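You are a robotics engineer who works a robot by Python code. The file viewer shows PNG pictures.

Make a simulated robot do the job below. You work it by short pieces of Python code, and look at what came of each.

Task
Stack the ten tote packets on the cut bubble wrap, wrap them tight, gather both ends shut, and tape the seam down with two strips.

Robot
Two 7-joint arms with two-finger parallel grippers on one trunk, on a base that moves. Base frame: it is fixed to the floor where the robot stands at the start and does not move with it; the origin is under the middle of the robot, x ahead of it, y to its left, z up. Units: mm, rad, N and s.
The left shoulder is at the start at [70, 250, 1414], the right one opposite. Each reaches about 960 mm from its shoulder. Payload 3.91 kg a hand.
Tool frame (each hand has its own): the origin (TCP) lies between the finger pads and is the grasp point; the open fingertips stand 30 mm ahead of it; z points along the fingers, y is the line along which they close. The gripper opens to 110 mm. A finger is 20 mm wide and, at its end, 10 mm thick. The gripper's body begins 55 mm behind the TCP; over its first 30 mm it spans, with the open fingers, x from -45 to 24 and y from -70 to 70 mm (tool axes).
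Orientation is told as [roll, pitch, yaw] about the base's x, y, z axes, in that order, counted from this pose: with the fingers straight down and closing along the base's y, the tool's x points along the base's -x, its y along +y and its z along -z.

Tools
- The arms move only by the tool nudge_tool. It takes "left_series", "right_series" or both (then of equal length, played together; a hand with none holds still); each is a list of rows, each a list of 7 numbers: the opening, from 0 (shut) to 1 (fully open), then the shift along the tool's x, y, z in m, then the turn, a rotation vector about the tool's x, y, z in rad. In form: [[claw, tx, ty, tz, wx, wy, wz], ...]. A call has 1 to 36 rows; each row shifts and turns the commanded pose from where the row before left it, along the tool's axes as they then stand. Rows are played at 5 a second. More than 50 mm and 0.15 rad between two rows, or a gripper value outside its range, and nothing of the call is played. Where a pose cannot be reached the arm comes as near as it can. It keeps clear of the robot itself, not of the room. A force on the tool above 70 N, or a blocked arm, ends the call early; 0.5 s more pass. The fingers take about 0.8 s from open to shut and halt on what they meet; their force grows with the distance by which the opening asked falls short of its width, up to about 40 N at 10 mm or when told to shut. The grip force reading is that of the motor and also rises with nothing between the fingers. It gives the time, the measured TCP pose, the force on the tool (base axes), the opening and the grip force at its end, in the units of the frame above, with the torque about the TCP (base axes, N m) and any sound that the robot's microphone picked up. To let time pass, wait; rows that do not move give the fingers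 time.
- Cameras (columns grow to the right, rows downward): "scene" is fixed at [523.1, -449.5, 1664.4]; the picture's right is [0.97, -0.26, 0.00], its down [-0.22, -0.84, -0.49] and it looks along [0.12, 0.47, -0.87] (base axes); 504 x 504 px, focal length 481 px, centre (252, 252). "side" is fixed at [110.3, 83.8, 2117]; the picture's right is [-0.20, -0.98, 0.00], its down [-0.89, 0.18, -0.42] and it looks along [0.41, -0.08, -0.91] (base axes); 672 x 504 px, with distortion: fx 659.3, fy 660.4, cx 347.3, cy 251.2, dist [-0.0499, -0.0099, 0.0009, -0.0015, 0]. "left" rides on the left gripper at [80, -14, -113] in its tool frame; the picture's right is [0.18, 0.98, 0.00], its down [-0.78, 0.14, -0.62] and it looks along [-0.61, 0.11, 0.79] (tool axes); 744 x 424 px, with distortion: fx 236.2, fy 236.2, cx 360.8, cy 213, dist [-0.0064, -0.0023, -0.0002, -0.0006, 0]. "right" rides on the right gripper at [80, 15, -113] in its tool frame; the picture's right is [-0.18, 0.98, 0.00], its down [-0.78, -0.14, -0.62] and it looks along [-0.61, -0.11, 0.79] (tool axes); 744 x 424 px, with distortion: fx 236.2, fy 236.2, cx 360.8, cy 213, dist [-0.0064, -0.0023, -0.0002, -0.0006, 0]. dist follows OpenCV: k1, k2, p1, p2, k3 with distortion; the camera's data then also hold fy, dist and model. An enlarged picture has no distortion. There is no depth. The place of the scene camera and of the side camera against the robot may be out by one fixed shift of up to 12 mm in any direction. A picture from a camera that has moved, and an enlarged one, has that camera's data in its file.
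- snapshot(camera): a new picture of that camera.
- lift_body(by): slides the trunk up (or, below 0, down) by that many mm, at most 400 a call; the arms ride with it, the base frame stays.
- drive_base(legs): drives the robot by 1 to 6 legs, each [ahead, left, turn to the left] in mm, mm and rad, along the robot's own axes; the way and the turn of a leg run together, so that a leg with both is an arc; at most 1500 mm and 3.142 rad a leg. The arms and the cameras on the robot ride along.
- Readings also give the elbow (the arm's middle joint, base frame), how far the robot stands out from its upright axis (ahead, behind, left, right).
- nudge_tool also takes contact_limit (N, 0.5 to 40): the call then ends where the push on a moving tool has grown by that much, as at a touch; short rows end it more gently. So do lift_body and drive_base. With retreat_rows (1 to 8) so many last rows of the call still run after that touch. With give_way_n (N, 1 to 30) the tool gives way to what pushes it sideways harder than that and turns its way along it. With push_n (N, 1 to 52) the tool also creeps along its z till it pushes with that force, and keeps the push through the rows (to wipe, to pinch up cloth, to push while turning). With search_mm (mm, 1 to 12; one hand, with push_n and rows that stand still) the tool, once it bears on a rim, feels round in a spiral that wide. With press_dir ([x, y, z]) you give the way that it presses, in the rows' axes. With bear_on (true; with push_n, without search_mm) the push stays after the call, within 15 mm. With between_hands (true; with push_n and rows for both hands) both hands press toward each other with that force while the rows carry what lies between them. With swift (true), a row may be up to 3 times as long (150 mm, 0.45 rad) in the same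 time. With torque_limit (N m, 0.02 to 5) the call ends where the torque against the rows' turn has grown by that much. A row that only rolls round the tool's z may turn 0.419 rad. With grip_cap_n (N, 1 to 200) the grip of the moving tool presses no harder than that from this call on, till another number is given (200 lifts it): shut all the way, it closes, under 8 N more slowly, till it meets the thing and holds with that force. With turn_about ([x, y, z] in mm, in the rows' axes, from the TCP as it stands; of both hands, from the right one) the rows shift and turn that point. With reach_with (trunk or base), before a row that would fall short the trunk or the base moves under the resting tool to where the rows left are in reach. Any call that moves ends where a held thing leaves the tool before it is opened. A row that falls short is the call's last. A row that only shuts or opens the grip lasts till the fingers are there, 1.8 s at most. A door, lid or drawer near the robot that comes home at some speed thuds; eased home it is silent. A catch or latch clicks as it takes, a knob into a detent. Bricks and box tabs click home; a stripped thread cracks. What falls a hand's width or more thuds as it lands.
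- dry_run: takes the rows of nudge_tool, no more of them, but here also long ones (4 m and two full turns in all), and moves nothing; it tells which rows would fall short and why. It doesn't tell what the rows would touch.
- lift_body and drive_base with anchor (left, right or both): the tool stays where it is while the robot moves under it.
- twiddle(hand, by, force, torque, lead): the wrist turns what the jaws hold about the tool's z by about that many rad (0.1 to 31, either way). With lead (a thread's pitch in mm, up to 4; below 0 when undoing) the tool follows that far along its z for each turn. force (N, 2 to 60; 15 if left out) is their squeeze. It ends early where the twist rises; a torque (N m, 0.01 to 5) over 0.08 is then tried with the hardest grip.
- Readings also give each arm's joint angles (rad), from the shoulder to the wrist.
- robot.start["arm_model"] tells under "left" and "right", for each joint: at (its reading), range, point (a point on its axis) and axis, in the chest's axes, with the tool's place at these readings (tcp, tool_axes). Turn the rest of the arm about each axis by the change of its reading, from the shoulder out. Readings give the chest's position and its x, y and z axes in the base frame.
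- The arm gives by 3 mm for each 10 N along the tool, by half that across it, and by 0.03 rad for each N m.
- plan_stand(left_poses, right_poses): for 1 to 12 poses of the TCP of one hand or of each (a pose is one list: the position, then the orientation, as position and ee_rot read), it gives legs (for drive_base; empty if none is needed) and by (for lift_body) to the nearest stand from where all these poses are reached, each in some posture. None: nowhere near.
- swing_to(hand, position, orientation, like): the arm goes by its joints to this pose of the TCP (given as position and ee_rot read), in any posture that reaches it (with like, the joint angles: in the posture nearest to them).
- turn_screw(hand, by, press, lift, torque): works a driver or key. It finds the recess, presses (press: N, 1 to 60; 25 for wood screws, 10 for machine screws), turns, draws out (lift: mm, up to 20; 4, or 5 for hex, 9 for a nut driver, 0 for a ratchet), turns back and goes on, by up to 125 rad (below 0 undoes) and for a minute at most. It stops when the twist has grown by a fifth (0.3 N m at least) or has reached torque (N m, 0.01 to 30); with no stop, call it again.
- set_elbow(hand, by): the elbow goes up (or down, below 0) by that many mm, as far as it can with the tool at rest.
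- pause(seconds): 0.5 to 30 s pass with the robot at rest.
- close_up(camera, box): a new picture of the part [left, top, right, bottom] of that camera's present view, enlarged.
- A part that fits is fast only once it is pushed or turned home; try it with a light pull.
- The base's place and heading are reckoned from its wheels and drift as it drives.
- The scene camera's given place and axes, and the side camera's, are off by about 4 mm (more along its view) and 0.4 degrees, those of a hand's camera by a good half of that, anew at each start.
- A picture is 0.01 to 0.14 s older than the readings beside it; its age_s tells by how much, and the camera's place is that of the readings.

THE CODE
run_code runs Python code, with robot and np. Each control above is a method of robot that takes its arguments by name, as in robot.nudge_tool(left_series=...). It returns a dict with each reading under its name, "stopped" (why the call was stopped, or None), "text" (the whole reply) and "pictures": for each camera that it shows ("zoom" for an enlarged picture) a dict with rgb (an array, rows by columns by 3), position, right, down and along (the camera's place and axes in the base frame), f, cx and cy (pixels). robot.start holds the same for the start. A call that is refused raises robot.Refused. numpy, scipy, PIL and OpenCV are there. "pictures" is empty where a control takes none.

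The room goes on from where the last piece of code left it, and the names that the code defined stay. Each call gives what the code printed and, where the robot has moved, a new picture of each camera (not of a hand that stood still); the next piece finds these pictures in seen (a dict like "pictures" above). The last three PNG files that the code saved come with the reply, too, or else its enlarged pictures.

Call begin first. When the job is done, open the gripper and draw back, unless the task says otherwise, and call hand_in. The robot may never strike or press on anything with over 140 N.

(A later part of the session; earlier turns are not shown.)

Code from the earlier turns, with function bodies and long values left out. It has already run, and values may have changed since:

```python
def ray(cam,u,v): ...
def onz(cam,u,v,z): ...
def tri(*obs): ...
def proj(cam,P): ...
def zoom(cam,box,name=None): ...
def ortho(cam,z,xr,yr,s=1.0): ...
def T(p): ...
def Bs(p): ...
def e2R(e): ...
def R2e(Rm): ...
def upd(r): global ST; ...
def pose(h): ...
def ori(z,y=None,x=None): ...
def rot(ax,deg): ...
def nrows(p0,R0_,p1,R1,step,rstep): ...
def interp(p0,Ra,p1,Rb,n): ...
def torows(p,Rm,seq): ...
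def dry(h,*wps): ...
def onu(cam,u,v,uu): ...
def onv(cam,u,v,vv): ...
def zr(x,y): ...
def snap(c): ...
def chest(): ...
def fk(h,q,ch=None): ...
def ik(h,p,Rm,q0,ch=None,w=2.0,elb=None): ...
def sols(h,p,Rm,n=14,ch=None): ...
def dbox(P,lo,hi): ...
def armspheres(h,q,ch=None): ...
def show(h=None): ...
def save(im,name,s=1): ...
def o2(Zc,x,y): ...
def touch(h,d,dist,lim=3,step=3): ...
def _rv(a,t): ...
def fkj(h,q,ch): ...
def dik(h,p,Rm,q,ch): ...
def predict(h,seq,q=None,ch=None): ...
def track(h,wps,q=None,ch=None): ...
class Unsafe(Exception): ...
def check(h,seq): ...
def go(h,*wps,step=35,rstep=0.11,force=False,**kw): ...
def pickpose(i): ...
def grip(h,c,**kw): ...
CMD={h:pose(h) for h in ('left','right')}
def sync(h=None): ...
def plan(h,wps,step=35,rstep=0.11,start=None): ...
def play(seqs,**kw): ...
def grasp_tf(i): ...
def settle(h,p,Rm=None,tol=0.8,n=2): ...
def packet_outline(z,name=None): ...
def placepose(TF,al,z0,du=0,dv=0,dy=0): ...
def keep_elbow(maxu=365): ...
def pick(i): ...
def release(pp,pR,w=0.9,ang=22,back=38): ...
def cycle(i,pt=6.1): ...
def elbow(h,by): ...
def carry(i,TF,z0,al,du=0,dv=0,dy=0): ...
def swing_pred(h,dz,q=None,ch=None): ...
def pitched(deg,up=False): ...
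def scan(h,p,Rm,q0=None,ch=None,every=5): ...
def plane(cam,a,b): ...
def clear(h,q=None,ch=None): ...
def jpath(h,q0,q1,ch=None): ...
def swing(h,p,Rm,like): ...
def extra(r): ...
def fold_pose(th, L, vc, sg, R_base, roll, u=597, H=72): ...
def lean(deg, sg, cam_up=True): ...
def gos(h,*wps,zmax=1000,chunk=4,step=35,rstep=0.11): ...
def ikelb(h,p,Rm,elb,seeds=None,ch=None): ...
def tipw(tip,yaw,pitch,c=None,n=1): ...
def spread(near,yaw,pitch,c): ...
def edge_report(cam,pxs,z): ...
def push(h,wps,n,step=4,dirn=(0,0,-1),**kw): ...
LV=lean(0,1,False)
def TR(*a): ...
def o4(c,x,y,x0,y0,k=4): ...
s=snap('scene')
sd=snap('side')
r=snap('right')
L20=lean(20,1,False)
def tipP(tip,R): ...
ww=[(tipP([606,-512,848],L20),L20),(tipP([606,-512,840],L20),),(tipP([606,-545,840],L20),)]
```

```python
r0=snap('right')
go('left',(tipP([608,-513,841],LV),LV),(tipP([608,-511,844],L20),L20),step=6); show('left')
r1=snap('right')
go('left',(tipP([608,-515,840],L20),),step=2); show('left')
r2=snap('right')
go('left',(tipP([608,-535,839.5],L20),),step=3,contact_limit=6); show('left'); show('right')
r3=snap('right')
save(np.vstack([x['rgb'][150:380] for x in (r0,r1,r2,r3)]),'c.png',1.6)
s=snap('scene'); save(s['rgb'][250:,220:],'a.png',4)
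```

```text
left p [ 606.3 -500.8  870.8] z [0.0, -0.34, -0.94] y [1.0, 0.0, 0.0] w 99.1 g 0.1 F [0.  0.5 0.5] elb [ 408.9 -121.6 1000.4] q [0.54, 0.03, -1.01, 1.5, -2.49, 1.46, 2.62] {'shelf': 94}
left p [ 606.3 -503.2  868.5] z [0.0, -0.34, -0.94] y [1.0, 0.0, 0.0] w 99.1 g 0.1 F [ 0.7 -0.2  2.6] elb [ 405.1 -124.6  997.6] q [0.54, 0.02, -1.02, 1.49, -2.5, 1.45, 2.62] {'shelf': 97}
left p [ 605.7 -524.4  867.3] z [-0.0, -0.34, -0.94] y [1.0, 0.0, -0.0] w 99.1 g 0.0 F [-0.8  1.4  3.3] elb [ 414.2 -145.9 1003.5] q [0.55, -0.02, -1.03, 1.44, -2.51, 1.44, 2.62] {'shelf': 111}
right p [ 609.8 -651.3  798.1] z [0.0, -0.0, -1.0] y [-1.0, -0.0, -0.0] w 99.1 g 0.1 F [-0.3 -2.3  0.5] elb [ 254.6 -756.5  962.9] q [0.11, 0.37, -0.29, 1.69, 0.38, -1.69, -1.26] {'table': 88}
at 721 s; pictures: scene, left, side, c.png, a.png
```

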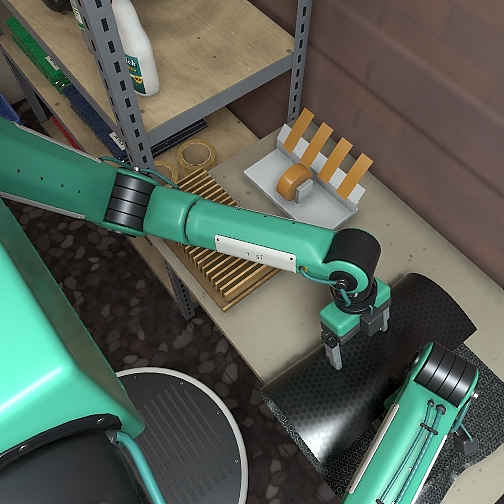

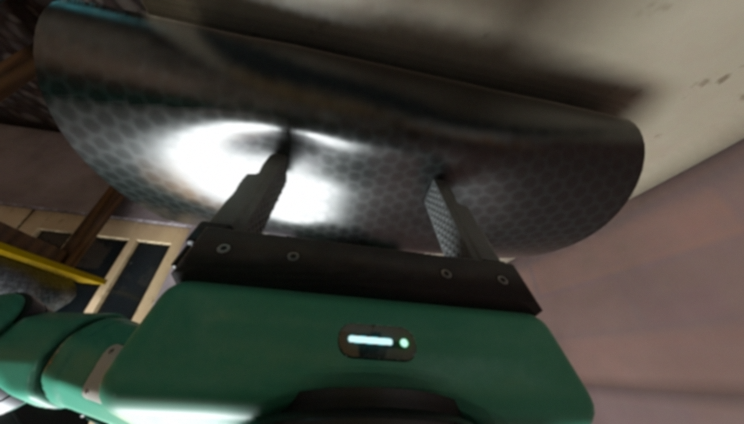

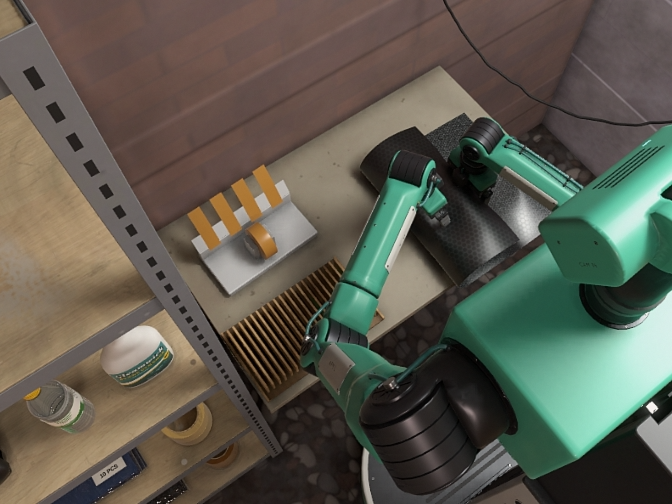

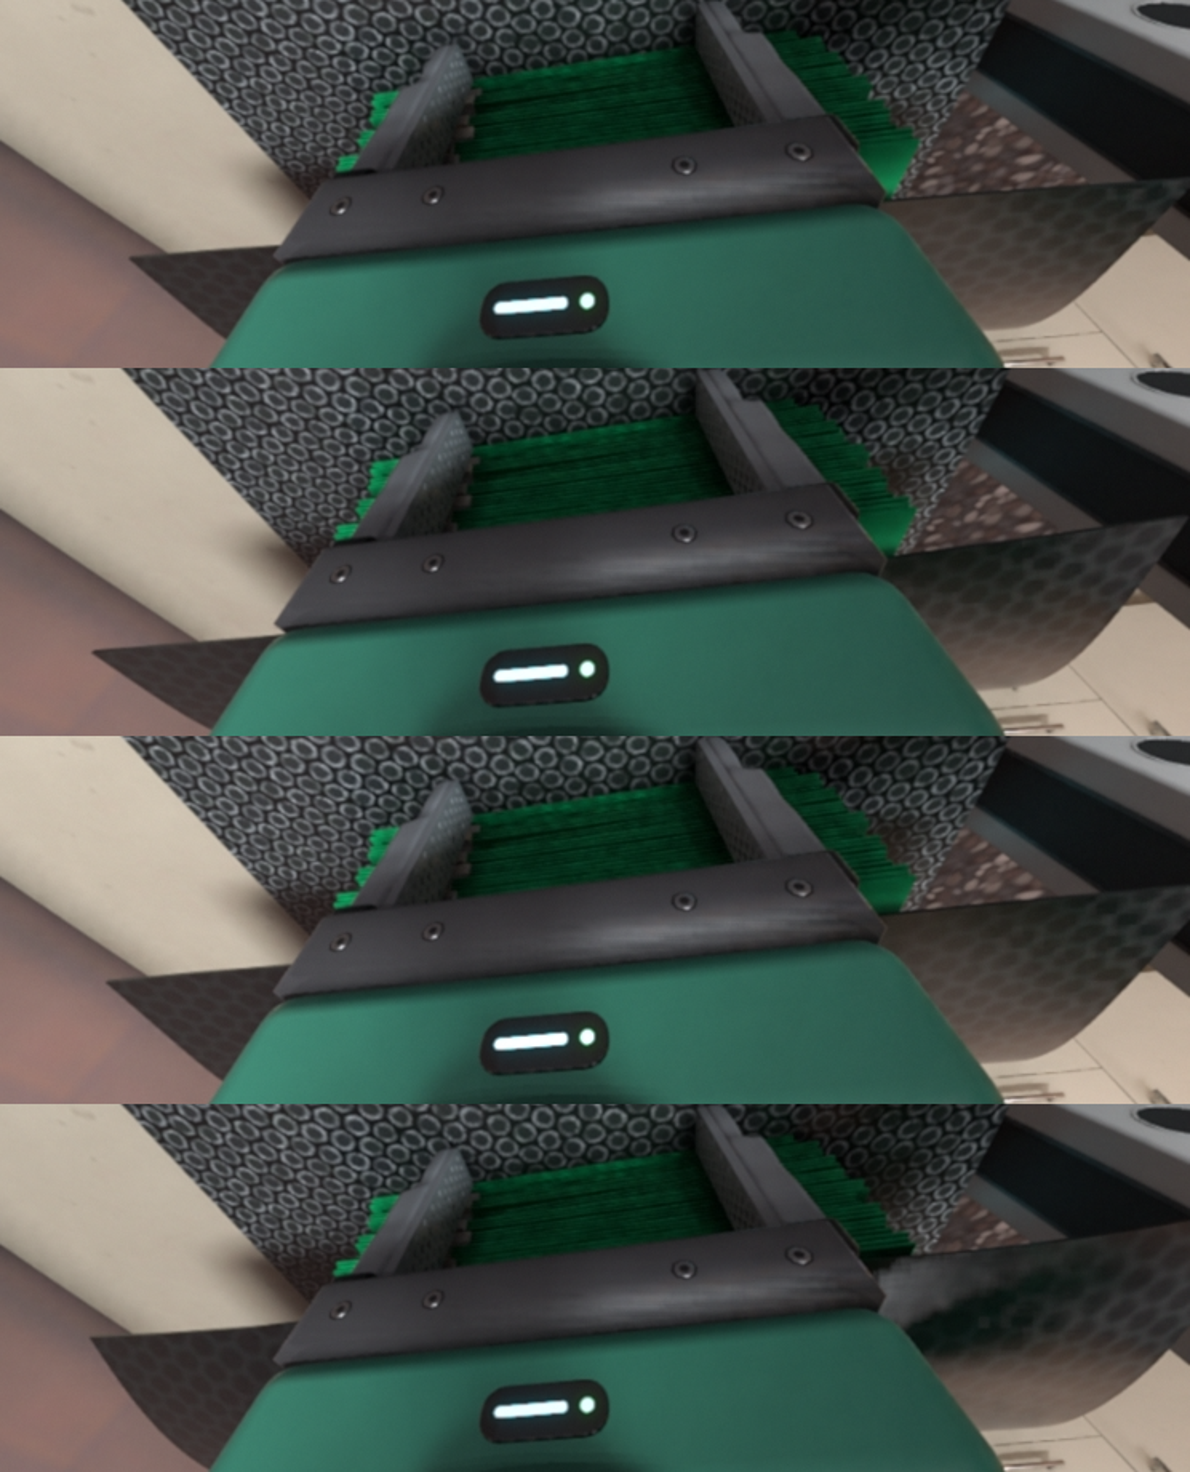

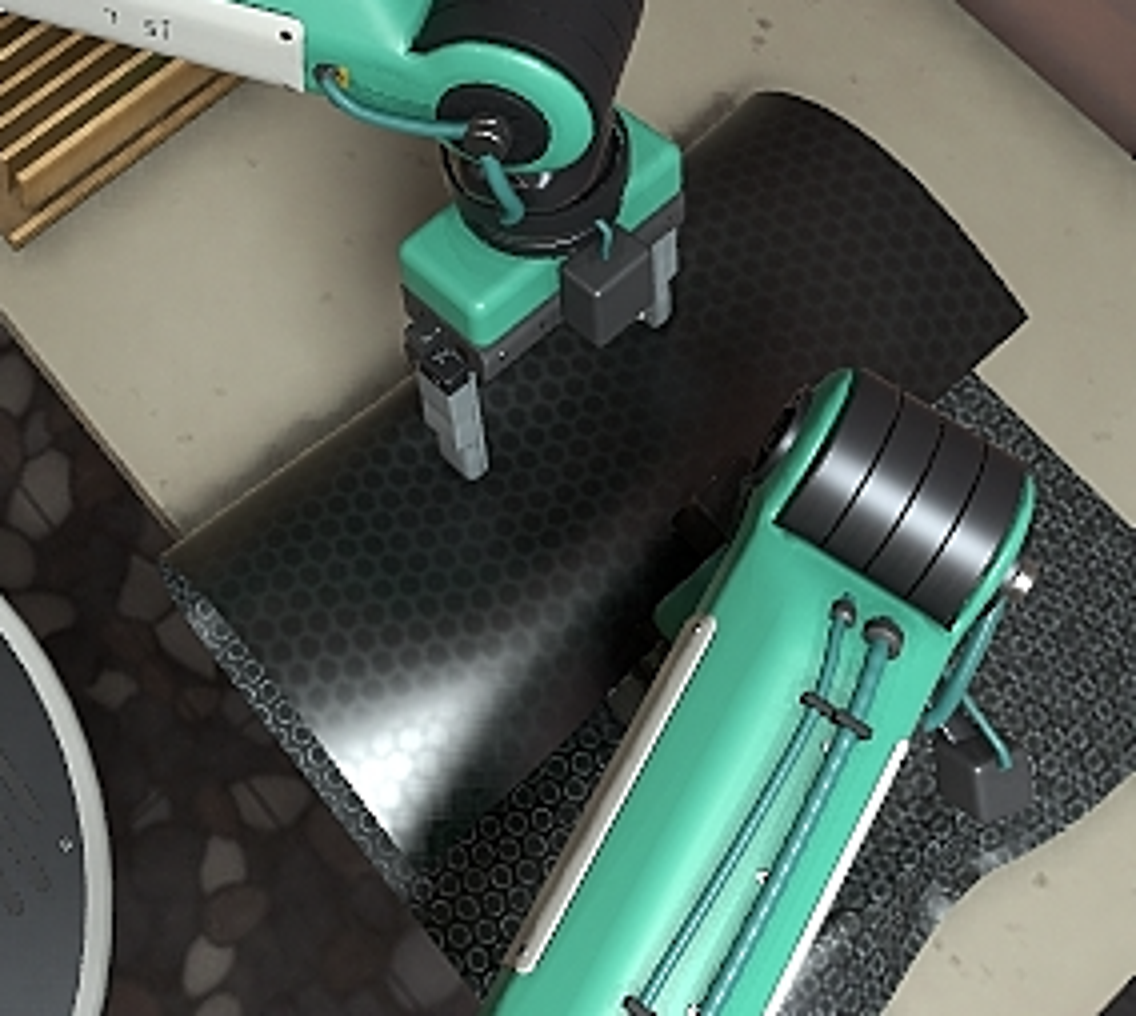

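```python
sd=snap('side'); save(sd['rgb'][80:320,330:600],'b.png',4)
save(r3['rgb'],'c.png',2)
l=snap('left'); save(l['rgb'],'d.png',2)
```

```text
at 721 s; pictures: b.png, c.png, d.png
```

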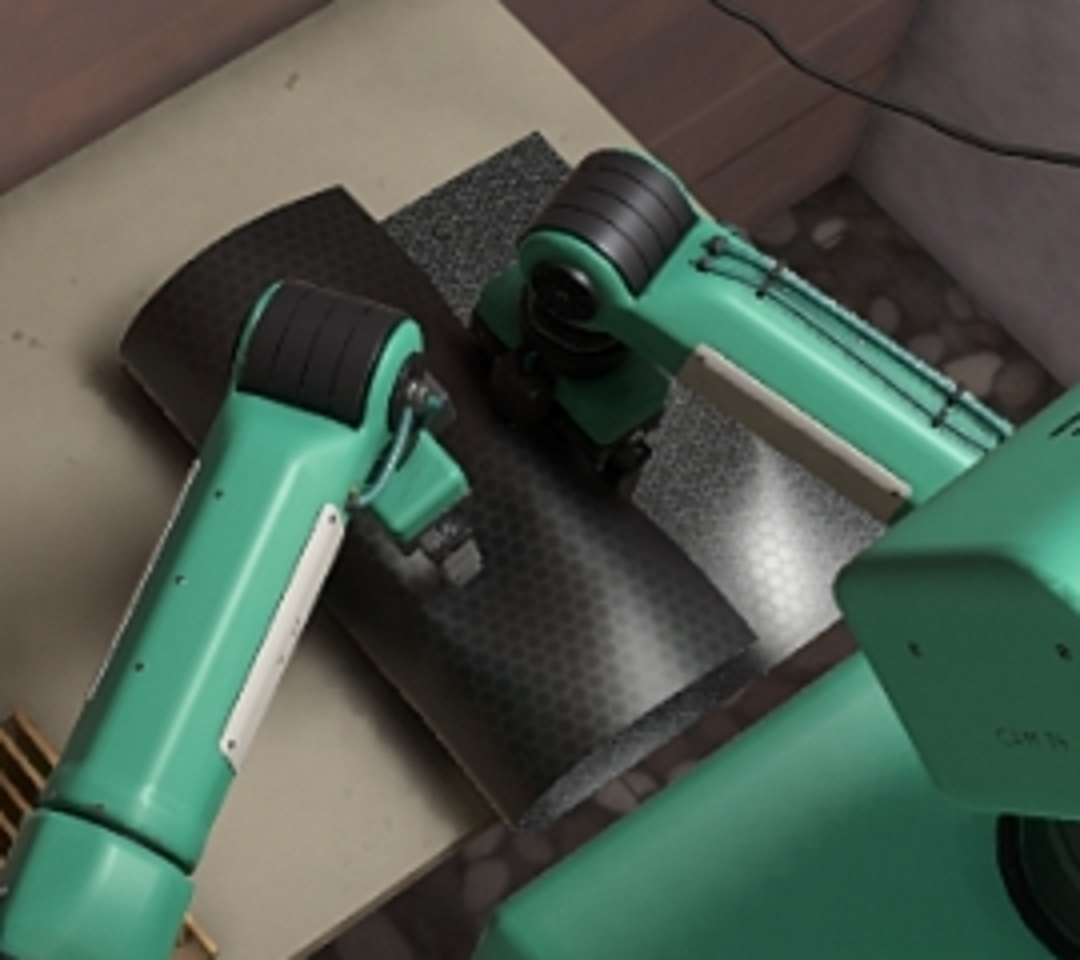

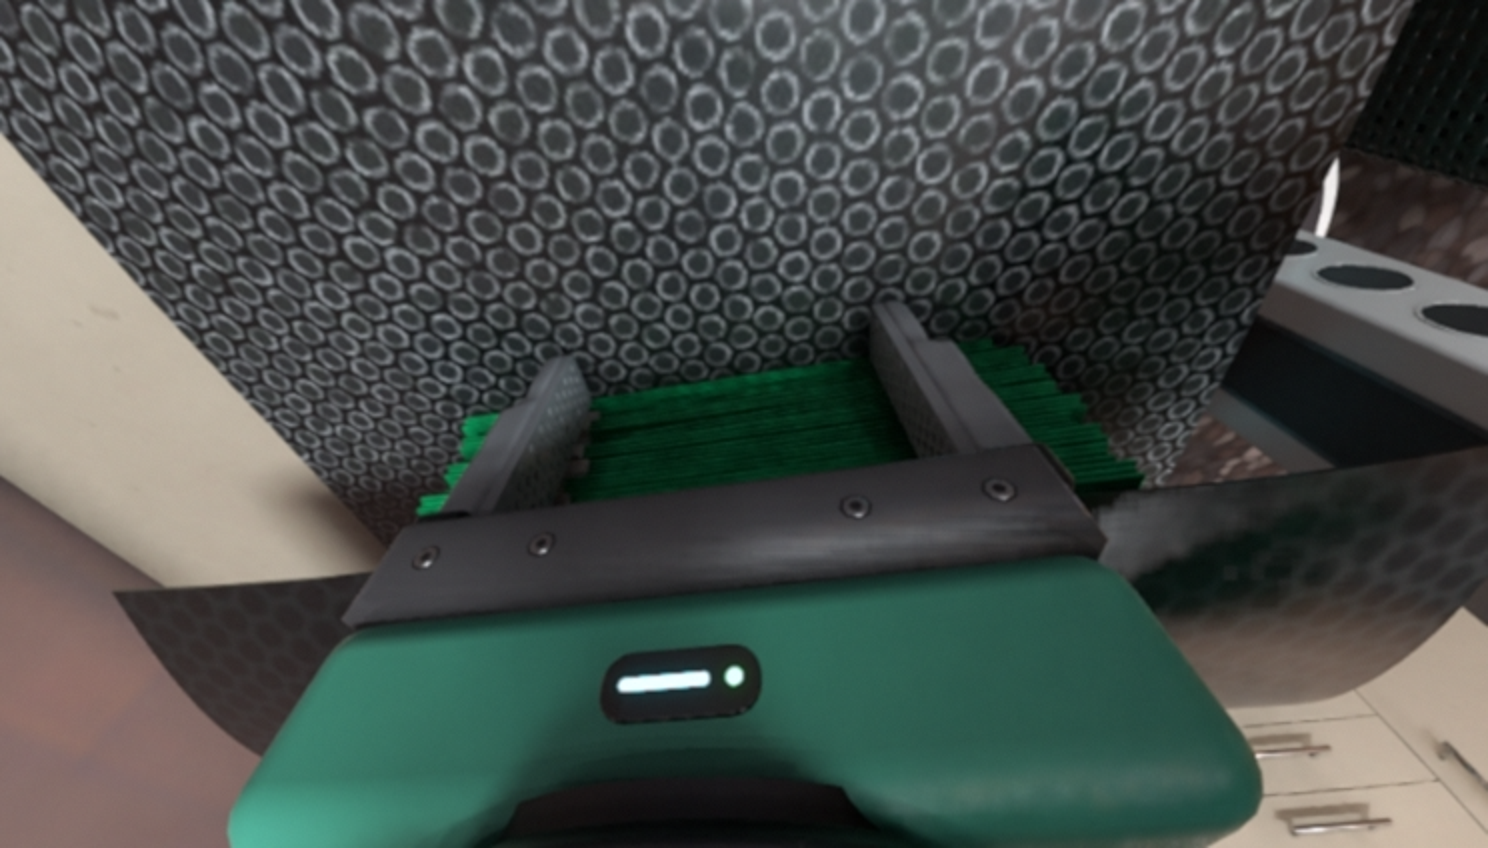

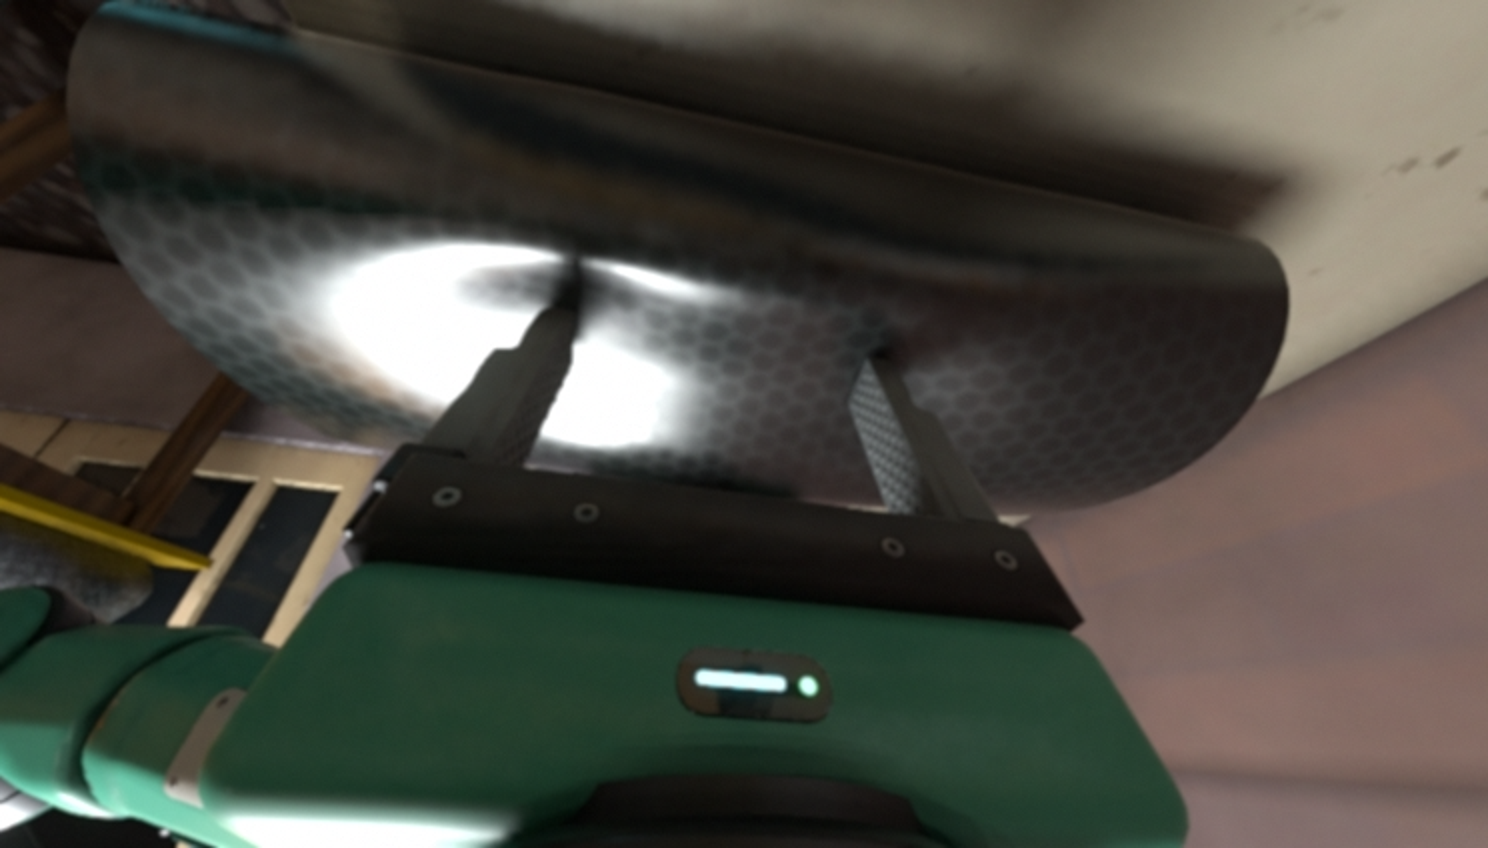

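```python
print(T(onz(*o4(sd,538,131,330,80),763)))
print(TR(o4(s,1027,317,220,250),o2(r3,113,592),o4(sd,342,185,330,80)))
print(TR(o4(s,420,868,220,250),o4(sd,757,637,330,80)))
# silhouette of the left bulge, from scene camera
for x,y in [(165,558),(300,465),(410,383),(690,135),(755,95)]:
    print([np.round(T(onz(*o4(s,x,y,220,250),z))[:2]) for z in (790,800,810)])
```

```text
[ 788.4 -802.1  763. ]
(array([ 796.5, -642.4,  832.8]), array([4.5, 0.9, 4.6]))
(array([ 428. , -639.3,  831.6]), array([1.1, 1.1]))
[array([ 435., -475.]), array([ 433., -476.]), array([ 431., -478.])]
[array([ 510., -481.]), array([ 507., -483.]), array([ 505., -484.])]
[array([ 576., -484.]), array([ 572., -486.]), array([ 569., -488.])]
[array([ 773., -479.]), array([ 767., -480.]), array([ 762., -482.])]
[array([ 815., -484.]), array([ 809., -486.]), array([ 803., -487.])]
at 721 s; pictures: none, as the robot has not moved
```

```python
print(CMD['left'][0],CMD['right'][0])
q=track('left',[(CMD['left'][0]+[0,40,0],),(CMD['left'][0]+[0,80,0],)])
q=track('right',[([610,-570,794],),([610,-590,880],),([560,-650,900],),([430,-640,900],pitched(35)),([400,-520,860],pitched(65)),([455,-495,812],pitched(65)),([380,-600,830],pitched(65)),
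   tipw([400,-690,760],40,10),tipw([433,-665,744],40,0),tipw([436,-662,778],40,0),tipw([452,-648,790],42,18),tipw([490,-625,796],50,28),tipw([555,-615,806],65,28),tipw([606,-610,806],85,28),tipw([606,-576,806],88,28),tipw([606,-570,845],88,35),tipw([606,-500,845],88,45)])
```

```text
[ 608.  -524.7  867.7] [ 609.3 -649.7  796.9]
   [ 608.  -484.7  867.7] err 0.0 [0.53, 0.06, -1.0, 1.52, -2.48, 1.45, 2.6] elb [ 407.1 -112.7  997.9] wr [ 607.1 -420.8 1046.6] {'shelf': 84}
   [ 608.  -444.7  867.7] err 0.0 [0.51, 0.15, -0.98, 1.59, -2.45, 1.46, 2.58] elb [399.2 -78.3 995.6] wr [ 607.1 -380.8 1046.6] {'shelf': 64}
   [ 610. -570.  794.] err 0.0 [0.15, 0.25, -0.39, 1.67, 0.28, -1.7, -1.17] elb [ 267.8 -710.2  952.6] wr [ 609.2 -569.7  984. ] {'table': 82}
   [ 610. -590.  880.] err 0.0 [0.19, 0.28, -0.33, 1.85, 0.34, -1.92, -1.16] elb [ 282.8 -726.1  960. ] wr [ 609.2 -589.7 1070. ] {'table': 111}
   [ 560. -650.  900.] err 0.0 [0.05, 0.4, -0.21, 2.03, 0.43, -1.96, -1.19] elb [ 231.7 -771.4  966.8] wr [ 559.2 -649.7 1090. ] {}
   [ 430. -640.  900.] err 0.0 [-0.65, -0.28, 0.21, 2.43, 0.13, -1.16, -0.39] elb [ -24.7 -512.2 1018. ] wr [ 321.  -640.1 1055.7] {}
   [ 400. -520.  860.] err 0.1 [-0.95, -0.26, -0.13, 2.13, 0.25, -0.06, -0.54] elb [-108.5 -513.3 1095.7] wr [ 227.8 -520.1  940.3] {}
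   [ 455. -495.  812.] err 0.0 [-0.76, -0.33, -0.09, 1.94, 0.22, -0.06, -0.57] elb [ -53.  -489.5 1048.8] wr [ 282.8 -495.1  892.3] {'table': 78}
   [ 380. -600.  830.] err 0.0 [-0.94, -0.04, -0.03, 2.08, 0.37, 0.0, -0.43] elb [-118.7 -601.4 1085.6] wr [ 207.8 -600.1  910.3] {'table': 94}
   [ 377.4 -709.   765.2] err 0.0 [-0.68, 0.21, 0.32, 1.55, 2.14, -1.07, 0.98] elb [ -37.3 -711.1 1021.1] wr [ 234.  -829.2  798.1] {'lamp': 111, 'table': 69}
   [ 410.  -684.3  744. ] err 0.0 [-0.53, 0.16, 0.29, 1.36, 2.23, -1.21, 0.85] elb [  10.1 -688.7  986.3] wr [ 264.4 -806.4  743.9] {'table': 36}
   [ 413.  -681.3  778. ] err 0.0 [-0.59, 0.16, 0.3, 1.5, 2.22, -1.15, 0.93] elb [  -8.8 -689.8  997.1] wr [ 267.4 -803.4  777.9] {'table': 35}
   [ 430.8 -667.1  799.3] err 0.1 [-0.68, 0.31, 0.18, 1.78, 1.92, -0.79, 1.28] elb [ -30.2 -744.1 1027.3] wr [ 296.4 -788.   857.9] {'table': 35, 'lamp': 96}
   [ 473.  -645.3  810.1] err 0.0 [-0.57, 0.52, -0.01, 1.86, 1.63, -0.68, 1.66] elb [  22.  -817.6 1032. ] wr [ 365.1 -773.9  899.2] {'lamp': 53, 'table': 46}
   [ 543.8 -639.   820.1] err 0.0 [-0.28, 0.6, -0.13, 1.7, 1.68, -0.92, 1.64] elb [ 121.  -845.1 1012. ] wr [ 472.9 -791.1  909.2] {'lamp': 58, 'table': 45, 'cable': 107}
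   [ 603.7 -636.4  820.1] err 0.0 [0.07, 0.61, -0.29, 1.42, 1.74, -1.26, 1.48] elb [ 233.8 -844.7 1006.2] wr [ 589.1 -803.6  909.2] {'lamp': 77, 'cable': 37, 'table': 52}
   [ 605.1 -602.5  820.1] err 0.0 [0.1, 0.58, -0.34, 1.43, 1.7, -1.27, 1.5] elb [ 245.4 -832.4  999.8] wr [ 599.2 -770.2  909.2] {'lamp': 95, 'cable': 66, 'table': 52}
   [ 605.1 -594.6  862.2] err 0.0 [0.11, 0.65, -0.37, 1.62, 1.59, -1.23, 1.72] elb [ 247.3 -855.5 1015.8] wr [ 599.7 -750.2  971.1] {'lamp': 67, 'cable': 77, 'table': 78}
   [ 605.3 -521.2  866.2] err 0.0 [0.2, 0.59, -0.53, 1.74, 1.29, -1.2, 2.01] elb [ 275.7 -833.6 1006.7] wr [ 600.6 -655.6 1000.5] {'lamp': 73, 'cable': 96, 'table': 109}
at 721 s; pictures: none, as the robot has not moved
```

```python
sync('right')
touch('right',(0,0,-1),9,lim=3,step=1.5); show('right'); show('left')
def both(wl,wr,step=35,rstep=0.11,**kw):
    a=plan('left',wl,step,rstep);b=plan('right',wr,step,rstep);check('left',a);check('right',b)
    return play({'left':a,'right':b},**kw)
pl=CMD['left'][0].copy();pr=CMD['right'][0].copy()-[0,0,0.8]
both([(pl+[0,30,0],)],[(pr+[0,30,0],)],step=5); show('left');show('right')
s=snap('scene'); save(s['rgb'][250:,220:],'a.png',4)
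```

```text
MSG ["stopped in row 3 (right hand): the force on the tool changed by as much as was asked; the commanded pose now lies on the row's line, as far along as the tool got"]
right p [ 609.8 -651.2  798. ] z [0.0, -0.0, -1.0] y [-1.0, -0.0, -0.0] w 99.1 g 0.1 F [ 0.3 -2.   1.1] elb [ 254.6 -756.5  962.9] q [0.11, 0.37, -0.29, 1.69, 0.38, -1.68, -1.26] {'cable': 119, 'table': 88}
left p [ 605.7 -524.4  867.8] z [-0.0, -0.34, -0.94] y [1.0, 0.0, -0.0] w 99.1 g 0.1 F [-0.6  0.7  2.1] elb [ 414.2 -145.9 1003.5] q [0.55, -0.02, -1.03, 1.44, -2.51, 1.44, 2.62] {'shelf': 111}
left p [ 607.2 -493.5  869.4] z [-0.0, -0.34, -0.94] y [1.0, 0.0, -0.0] w 99.1 g 0.0 F [0.7 1.1 1.6] elb [ 407.8 -113.9  995.2] q [0.54, 0.04, -1.01, 1.51, -2.49, 1.46, 2.61] {'shelf': 90}
right p [ 610.4 -620.2  797.7] z [0.0, -0.0, -1.0] y [-1.0, -0.0, -0.0] w 99.1 g 0.1 F [ 0.4 -1.6  1.3] elb [ 257.3 -741.6  960.9] q [0.12, 0.33, -0.33, 1.7, 0.35, -1.7, -1.22] {'table': 87}
at 724 s; pictures: scene, right, left, side, a.png
```

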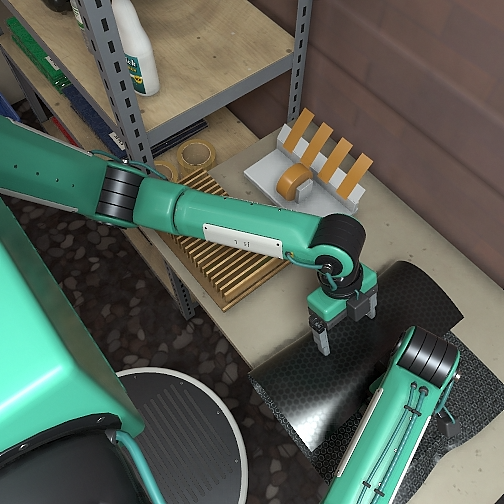

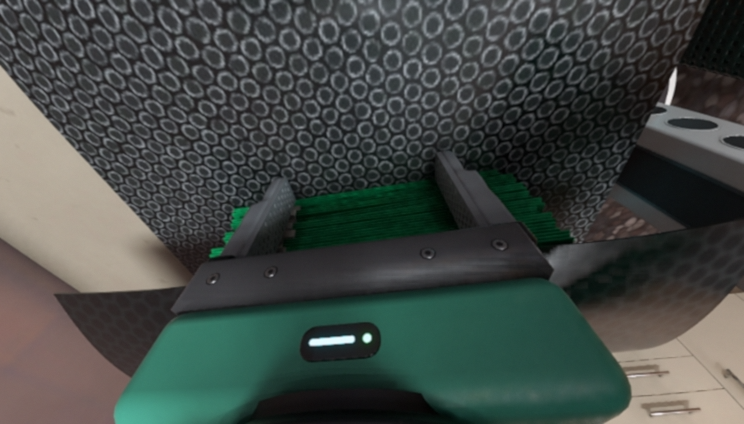

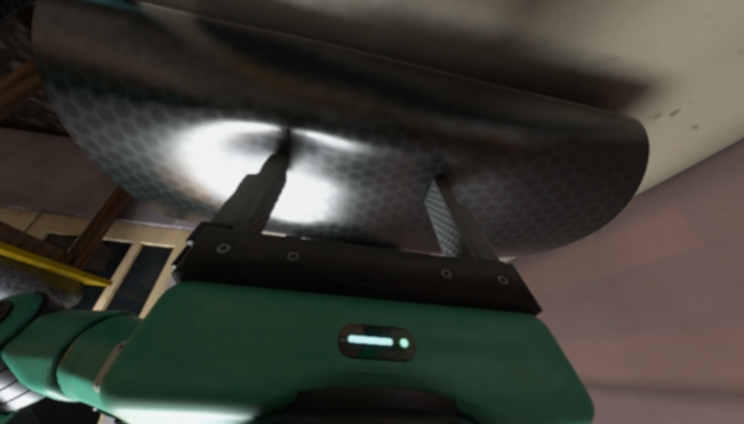

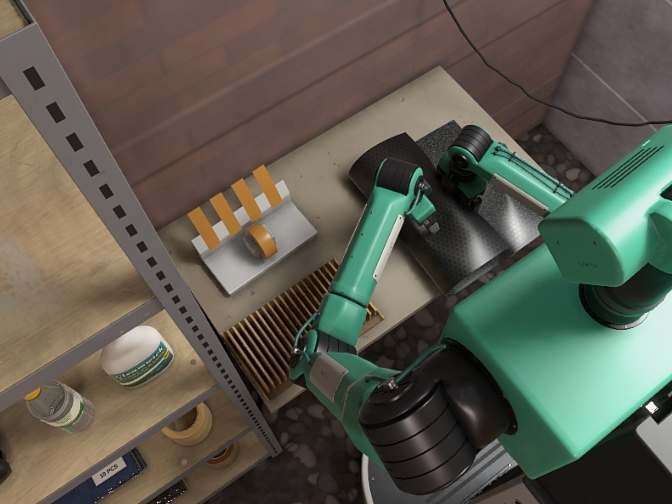

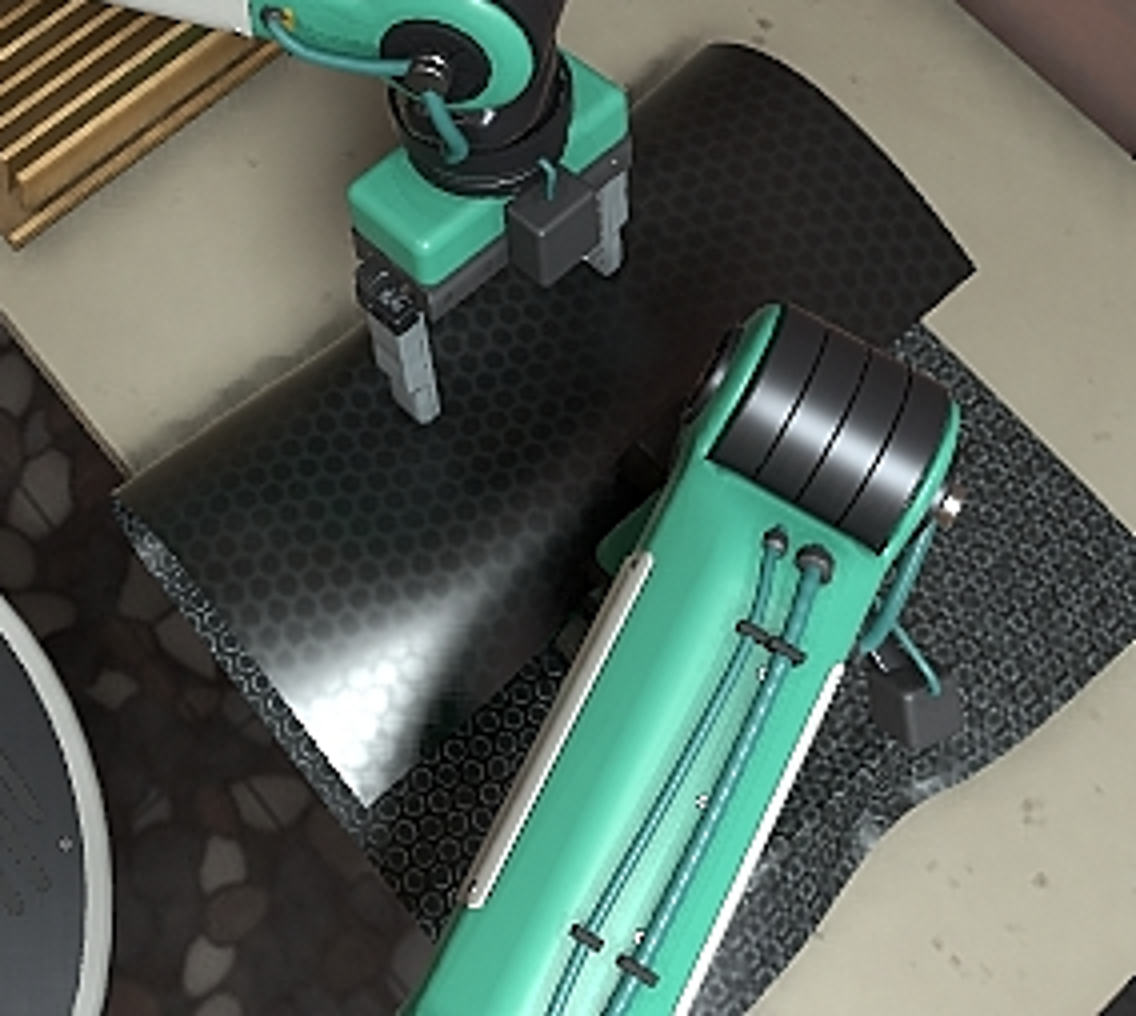

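```python
both([(pl+[0,80,-0.5],)],[(pr+[0,80,0],)],step=5); show('left');show('right')
go('right',([610,-590,800],),step=5); 
gos('right',([610,-630,880],),zmax=990); show('right'); show('left')
s=snap('scene'); save(s['rgb'][220:,190:],'a.png',4)
r=snap('right'); save(r['rgb'],'c.png',2)
sd=snap('side'); save(sd['rgb'][80:320,300:570],'b.png',4)
```

```text
left p [ 605.5 -445.7  867.6] z [0.0, -0.34, -0.94] y [1.0, 0.0, 0.0] w 99.1 g 0.1 F [0.4 0.4 4.7] elb [397.1 -75.  996.6] q [0.51, 0.15, -0.98, 1.6, -2.46, 1.47, 2.58] {'shelf': 65}
right p [ 609.  -571.8  796.7] z [0.0, -0.0, -1.0] y [-1.0, -0.0, -0.0] w 99.1 g 0.1 F [ 0.8 -2.8 -0.9] elb [ 265.4 -716.1  953.6] q [0.14, 0.26, -0.4, 1.69, 0.3, -1.71, -1.16] {'table': 86}
right p [ 608.6 -630.9  881.7] z [0.0, 0.0, -1.0] y [-1.0, -0.0, -0.0] w 99.1 g 0.1 F [ 0.4 -0.8  0.2] elb [ 274.5 -753.   969.5] q [0.16, 0.36, -0.28, 1.87, 0.41, -1.9, -1.19] {}
left p [ 605.6 -445.5  868.4] z [0.0, -0.34, -0.94] y [1.0, 0.0, 0.0] w 99.1 g 0.1 F [ 0.3 -0.6  3.4] elb [397.1 -75.  996.6] q [0.51, 0.15, -0.98, 1.6, -2.46, 1.47, 2.58] {'shelf': 66}
at 730 s; pictures: scene, right, left, side, a.png, c.png, b.png
```

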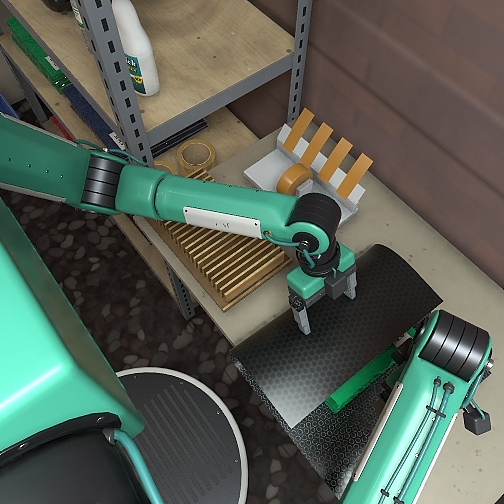

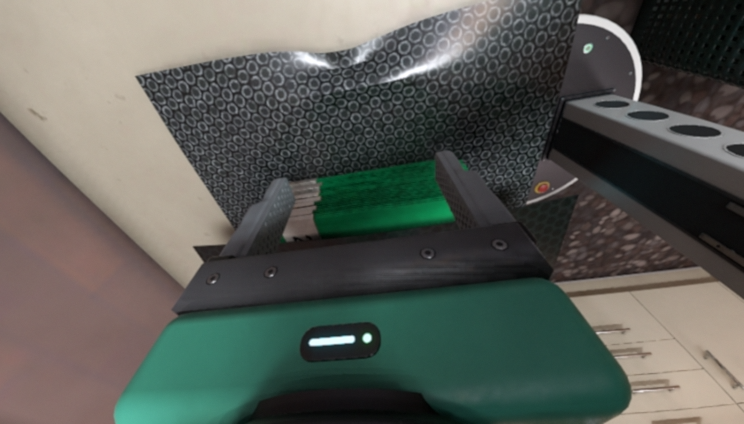

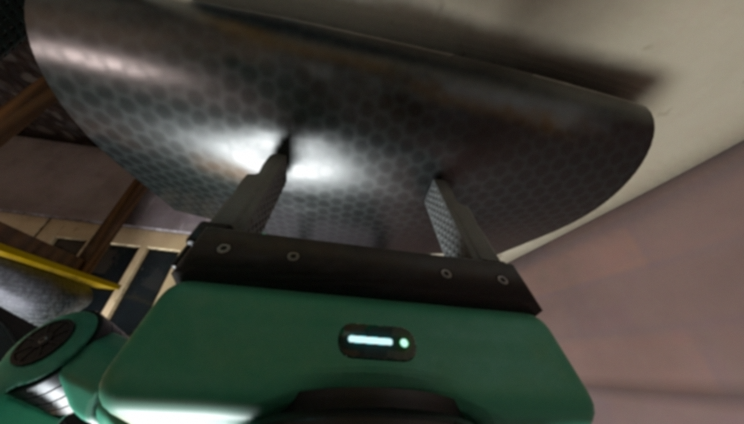

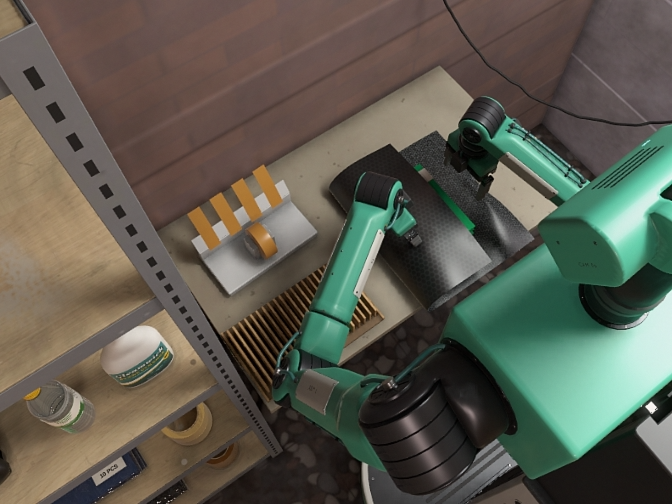

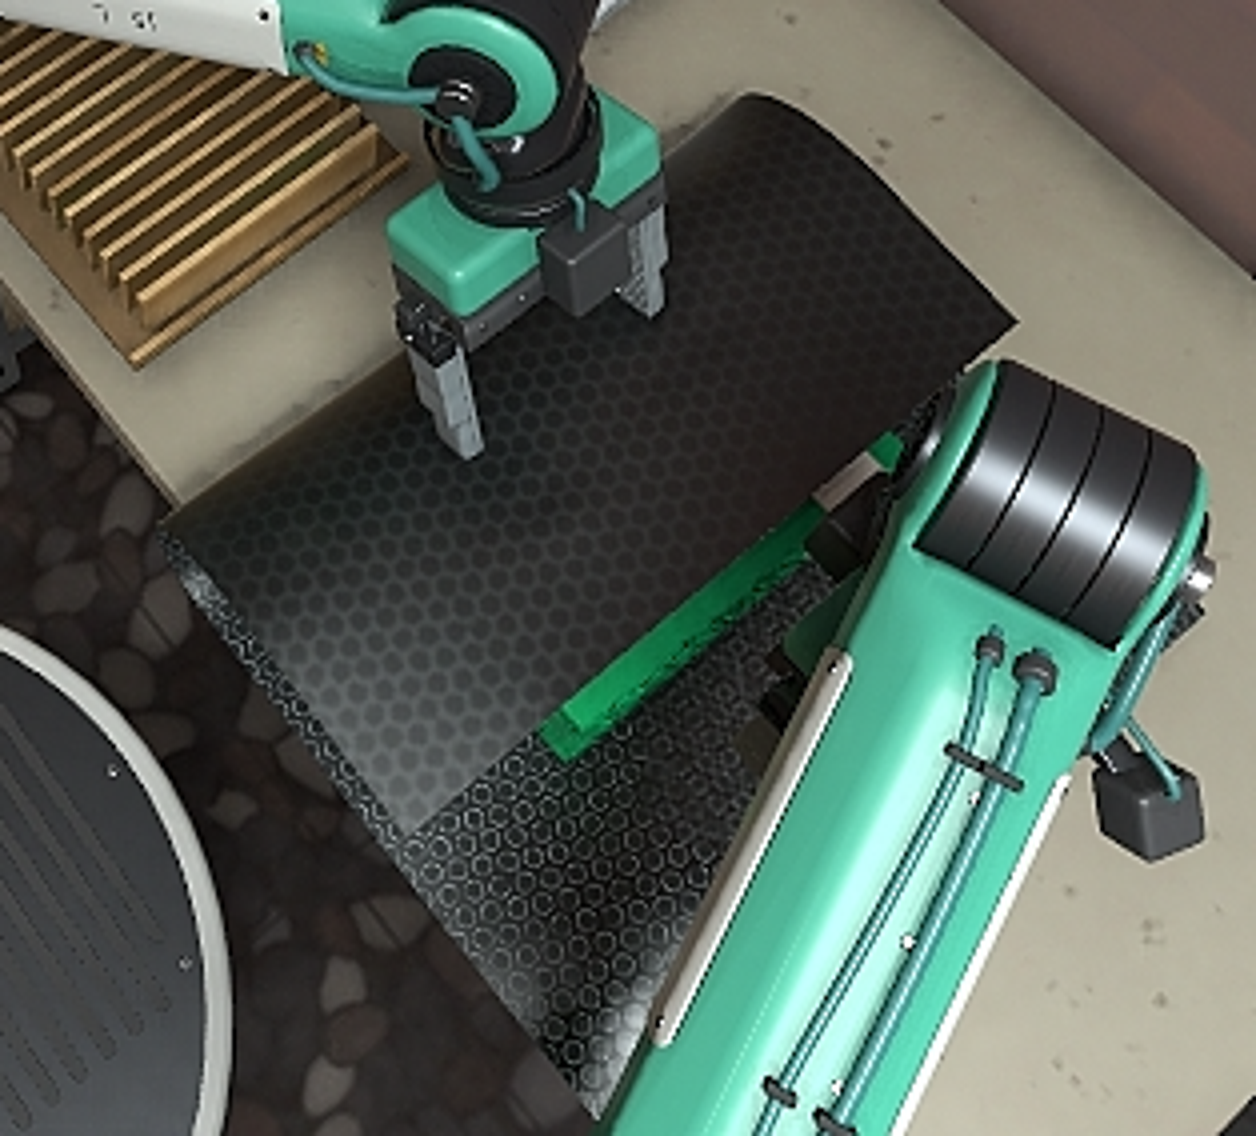

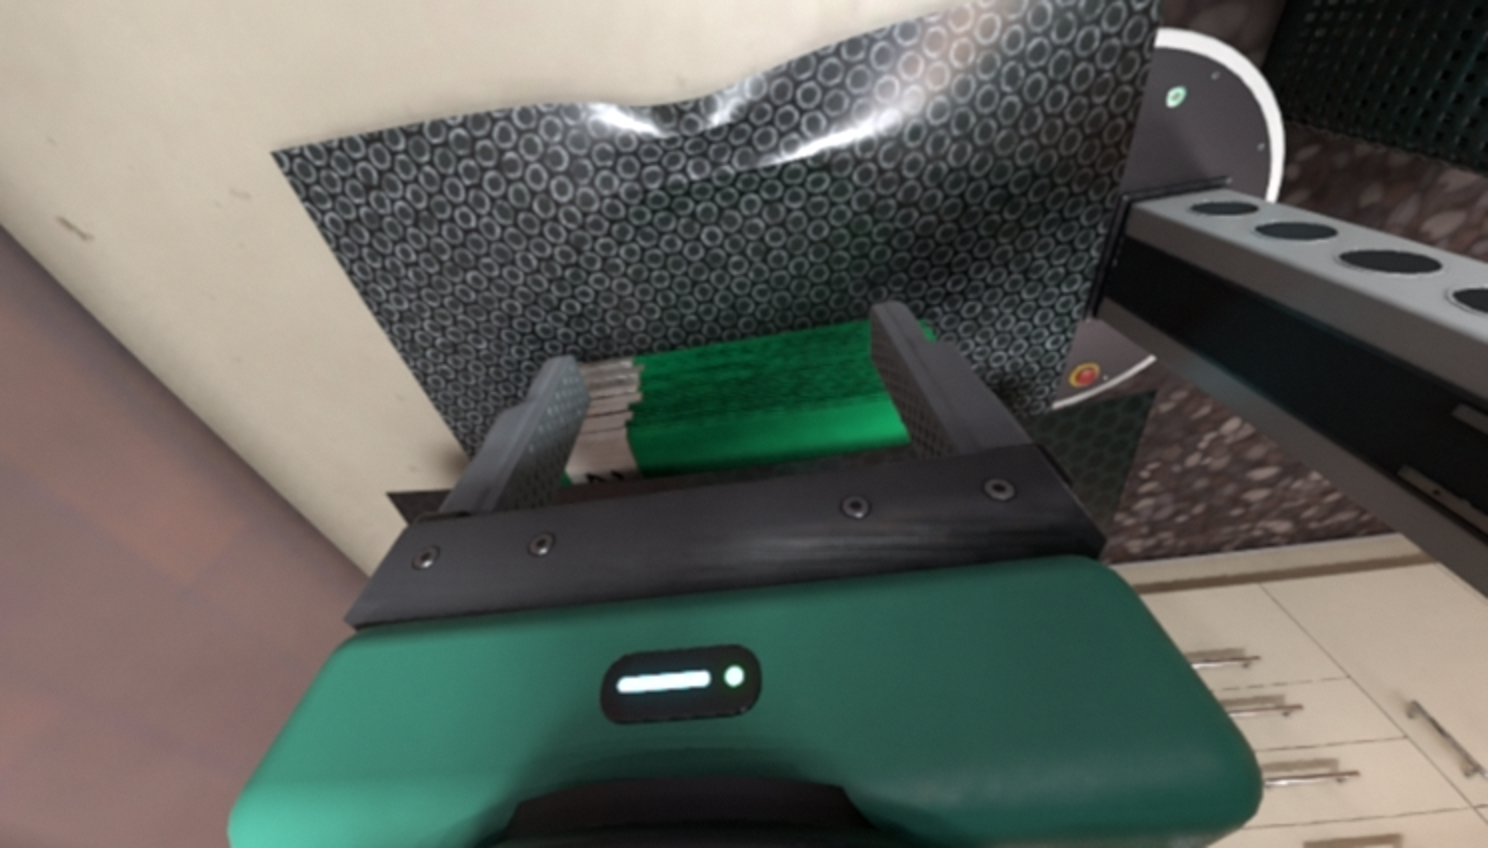

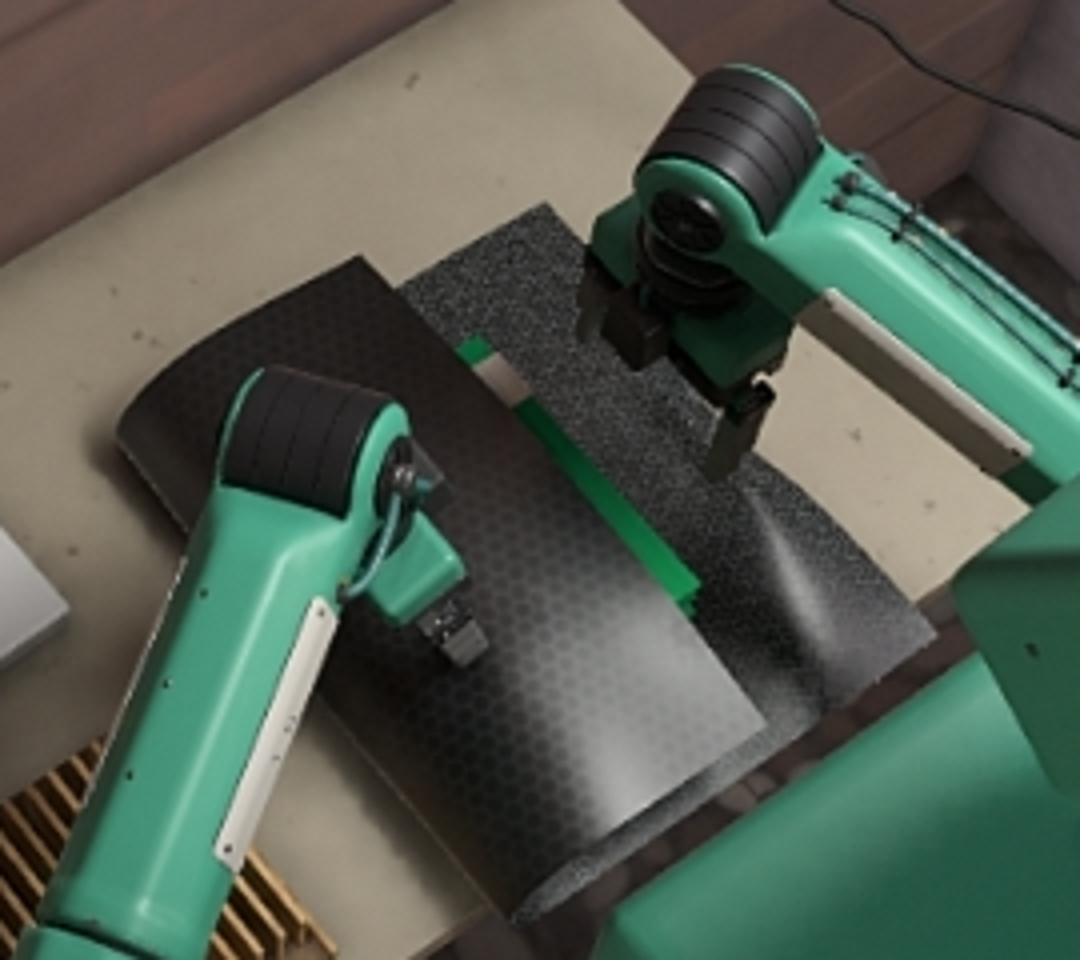

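```python
S=lambda x,y:o4(s,x,y,190,220); D=lambda x,y:o4(sd,x,y,300,80)
print('sheet FR',T(onz(*D(546,203),763)),T(onz(*o2(r,272,152),763)),'NR',T(onz(*D(937,636),760)))
print('flap F',TR(S(1019,321),D(359,255),o2(r,387,492)),'N',TR(S(402,838),D(766,722),o2(r,1152,392)))
print('top NR',T(onz(*S(589,742),833)),T(onz(*D(701,582),833)),'FR',T(onz(*D(478,336),833)))
print('bottom NR',T(onz(*S(566,765),764)),T(onz(*o2(r,928,318),764)),T(onz(*o2(r,635,357),764)))
print('top edge',T(onz(*o2(r,630,425),833)),T(onz(*o2(r,893,402),833)))
for x,y in [(160,528),(300,425),(400,352),(690,135),(735,98)]:
    print(np.round(T(onz(*S(x,y),800))[:2]))
```

```text
sheet FR [ 786.8 -709.5  763. ] [ 789.8 -715.1  763. ] NR [ 423.3 -705.5  760. ]
flap F (array([ 799.4, -567.3,  821.6]), array([7.3, 5.2, 2.4])) N (array([ 425.6, -561.9,  820.9]), array([0.5, 1. , 1.3]))
top NR [ 510.  -582.9  833. ] [ 508.4 -582.2  833. ] FR [ 704.1 -581.1  833. ]
bottom NR [ 512.9 -580.2  764. ] [ 505.1 -586.1  764. ] [ 663.8 -590.6  764. ]
top edge [ 654.5 -594.5  833. ] [ 542.5 -586.9  833. ]
[ 432. -387.]
[ 514. -390.]
[ 575. -391.]
[ 770. -395.]
[ 804. -394.]
at 730 s; pictures: none, as the robot has not moved
```

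```python
ww=[([606,-440,895],L20),([606,-362,880],LV),([606,-360,797],),([606,-412,797],)]
q=track('left',ww)
_=ikelb('left',np.array([606,-360,850.]),LV,np.array([370,-120,970]),seeds=[(-2.7,1.7,2.5)])
```

```text
[ 606. -440.  895.] err 0.0 [0.53, 0.16, -0.96, 1.65, -2.43, 1.52, 2.6] elb [403.8 -73.4 999.1] wr [ 605.9 -375.  1073.5] {'shelf': 57}
   [ 606. -362.  880.] err 0.0 [0.59, 0.23, -1.05, 1.67, -2.51, 1.76, 2.65] elb [ 421.4  -45.1 1016. ] wr [ 605.9 -362.  1070. ] {'shelf': 26}
   [ 606. -360.  797.] err 0.0 [0.54, 0.22, -1.1, 1.5, -2.57, 1.57, 2.59] elb [ 402.7  -50.4 1002.4] wr [ 605.9 -360.   987. ] {'shelf': 32, 'table': 86}
   [ 606. -412.  797.] err 0.0 [0.56, 0.1, -1.12, 1.4, -2.6, 1.58, 2.62] elb [ 412.6  -96.2 1002.4] wr [ 605.9 -412.   987. ] {'shelf': 54, 'table': 86}
     [0.37, 0.08, -0.77, 1.61, -2.82, 1.82, 2.38] elb [ 350.  -101.6  968.6] {'shelf': 117}
at 730 s; pictures: none, as the robot has not moved
```

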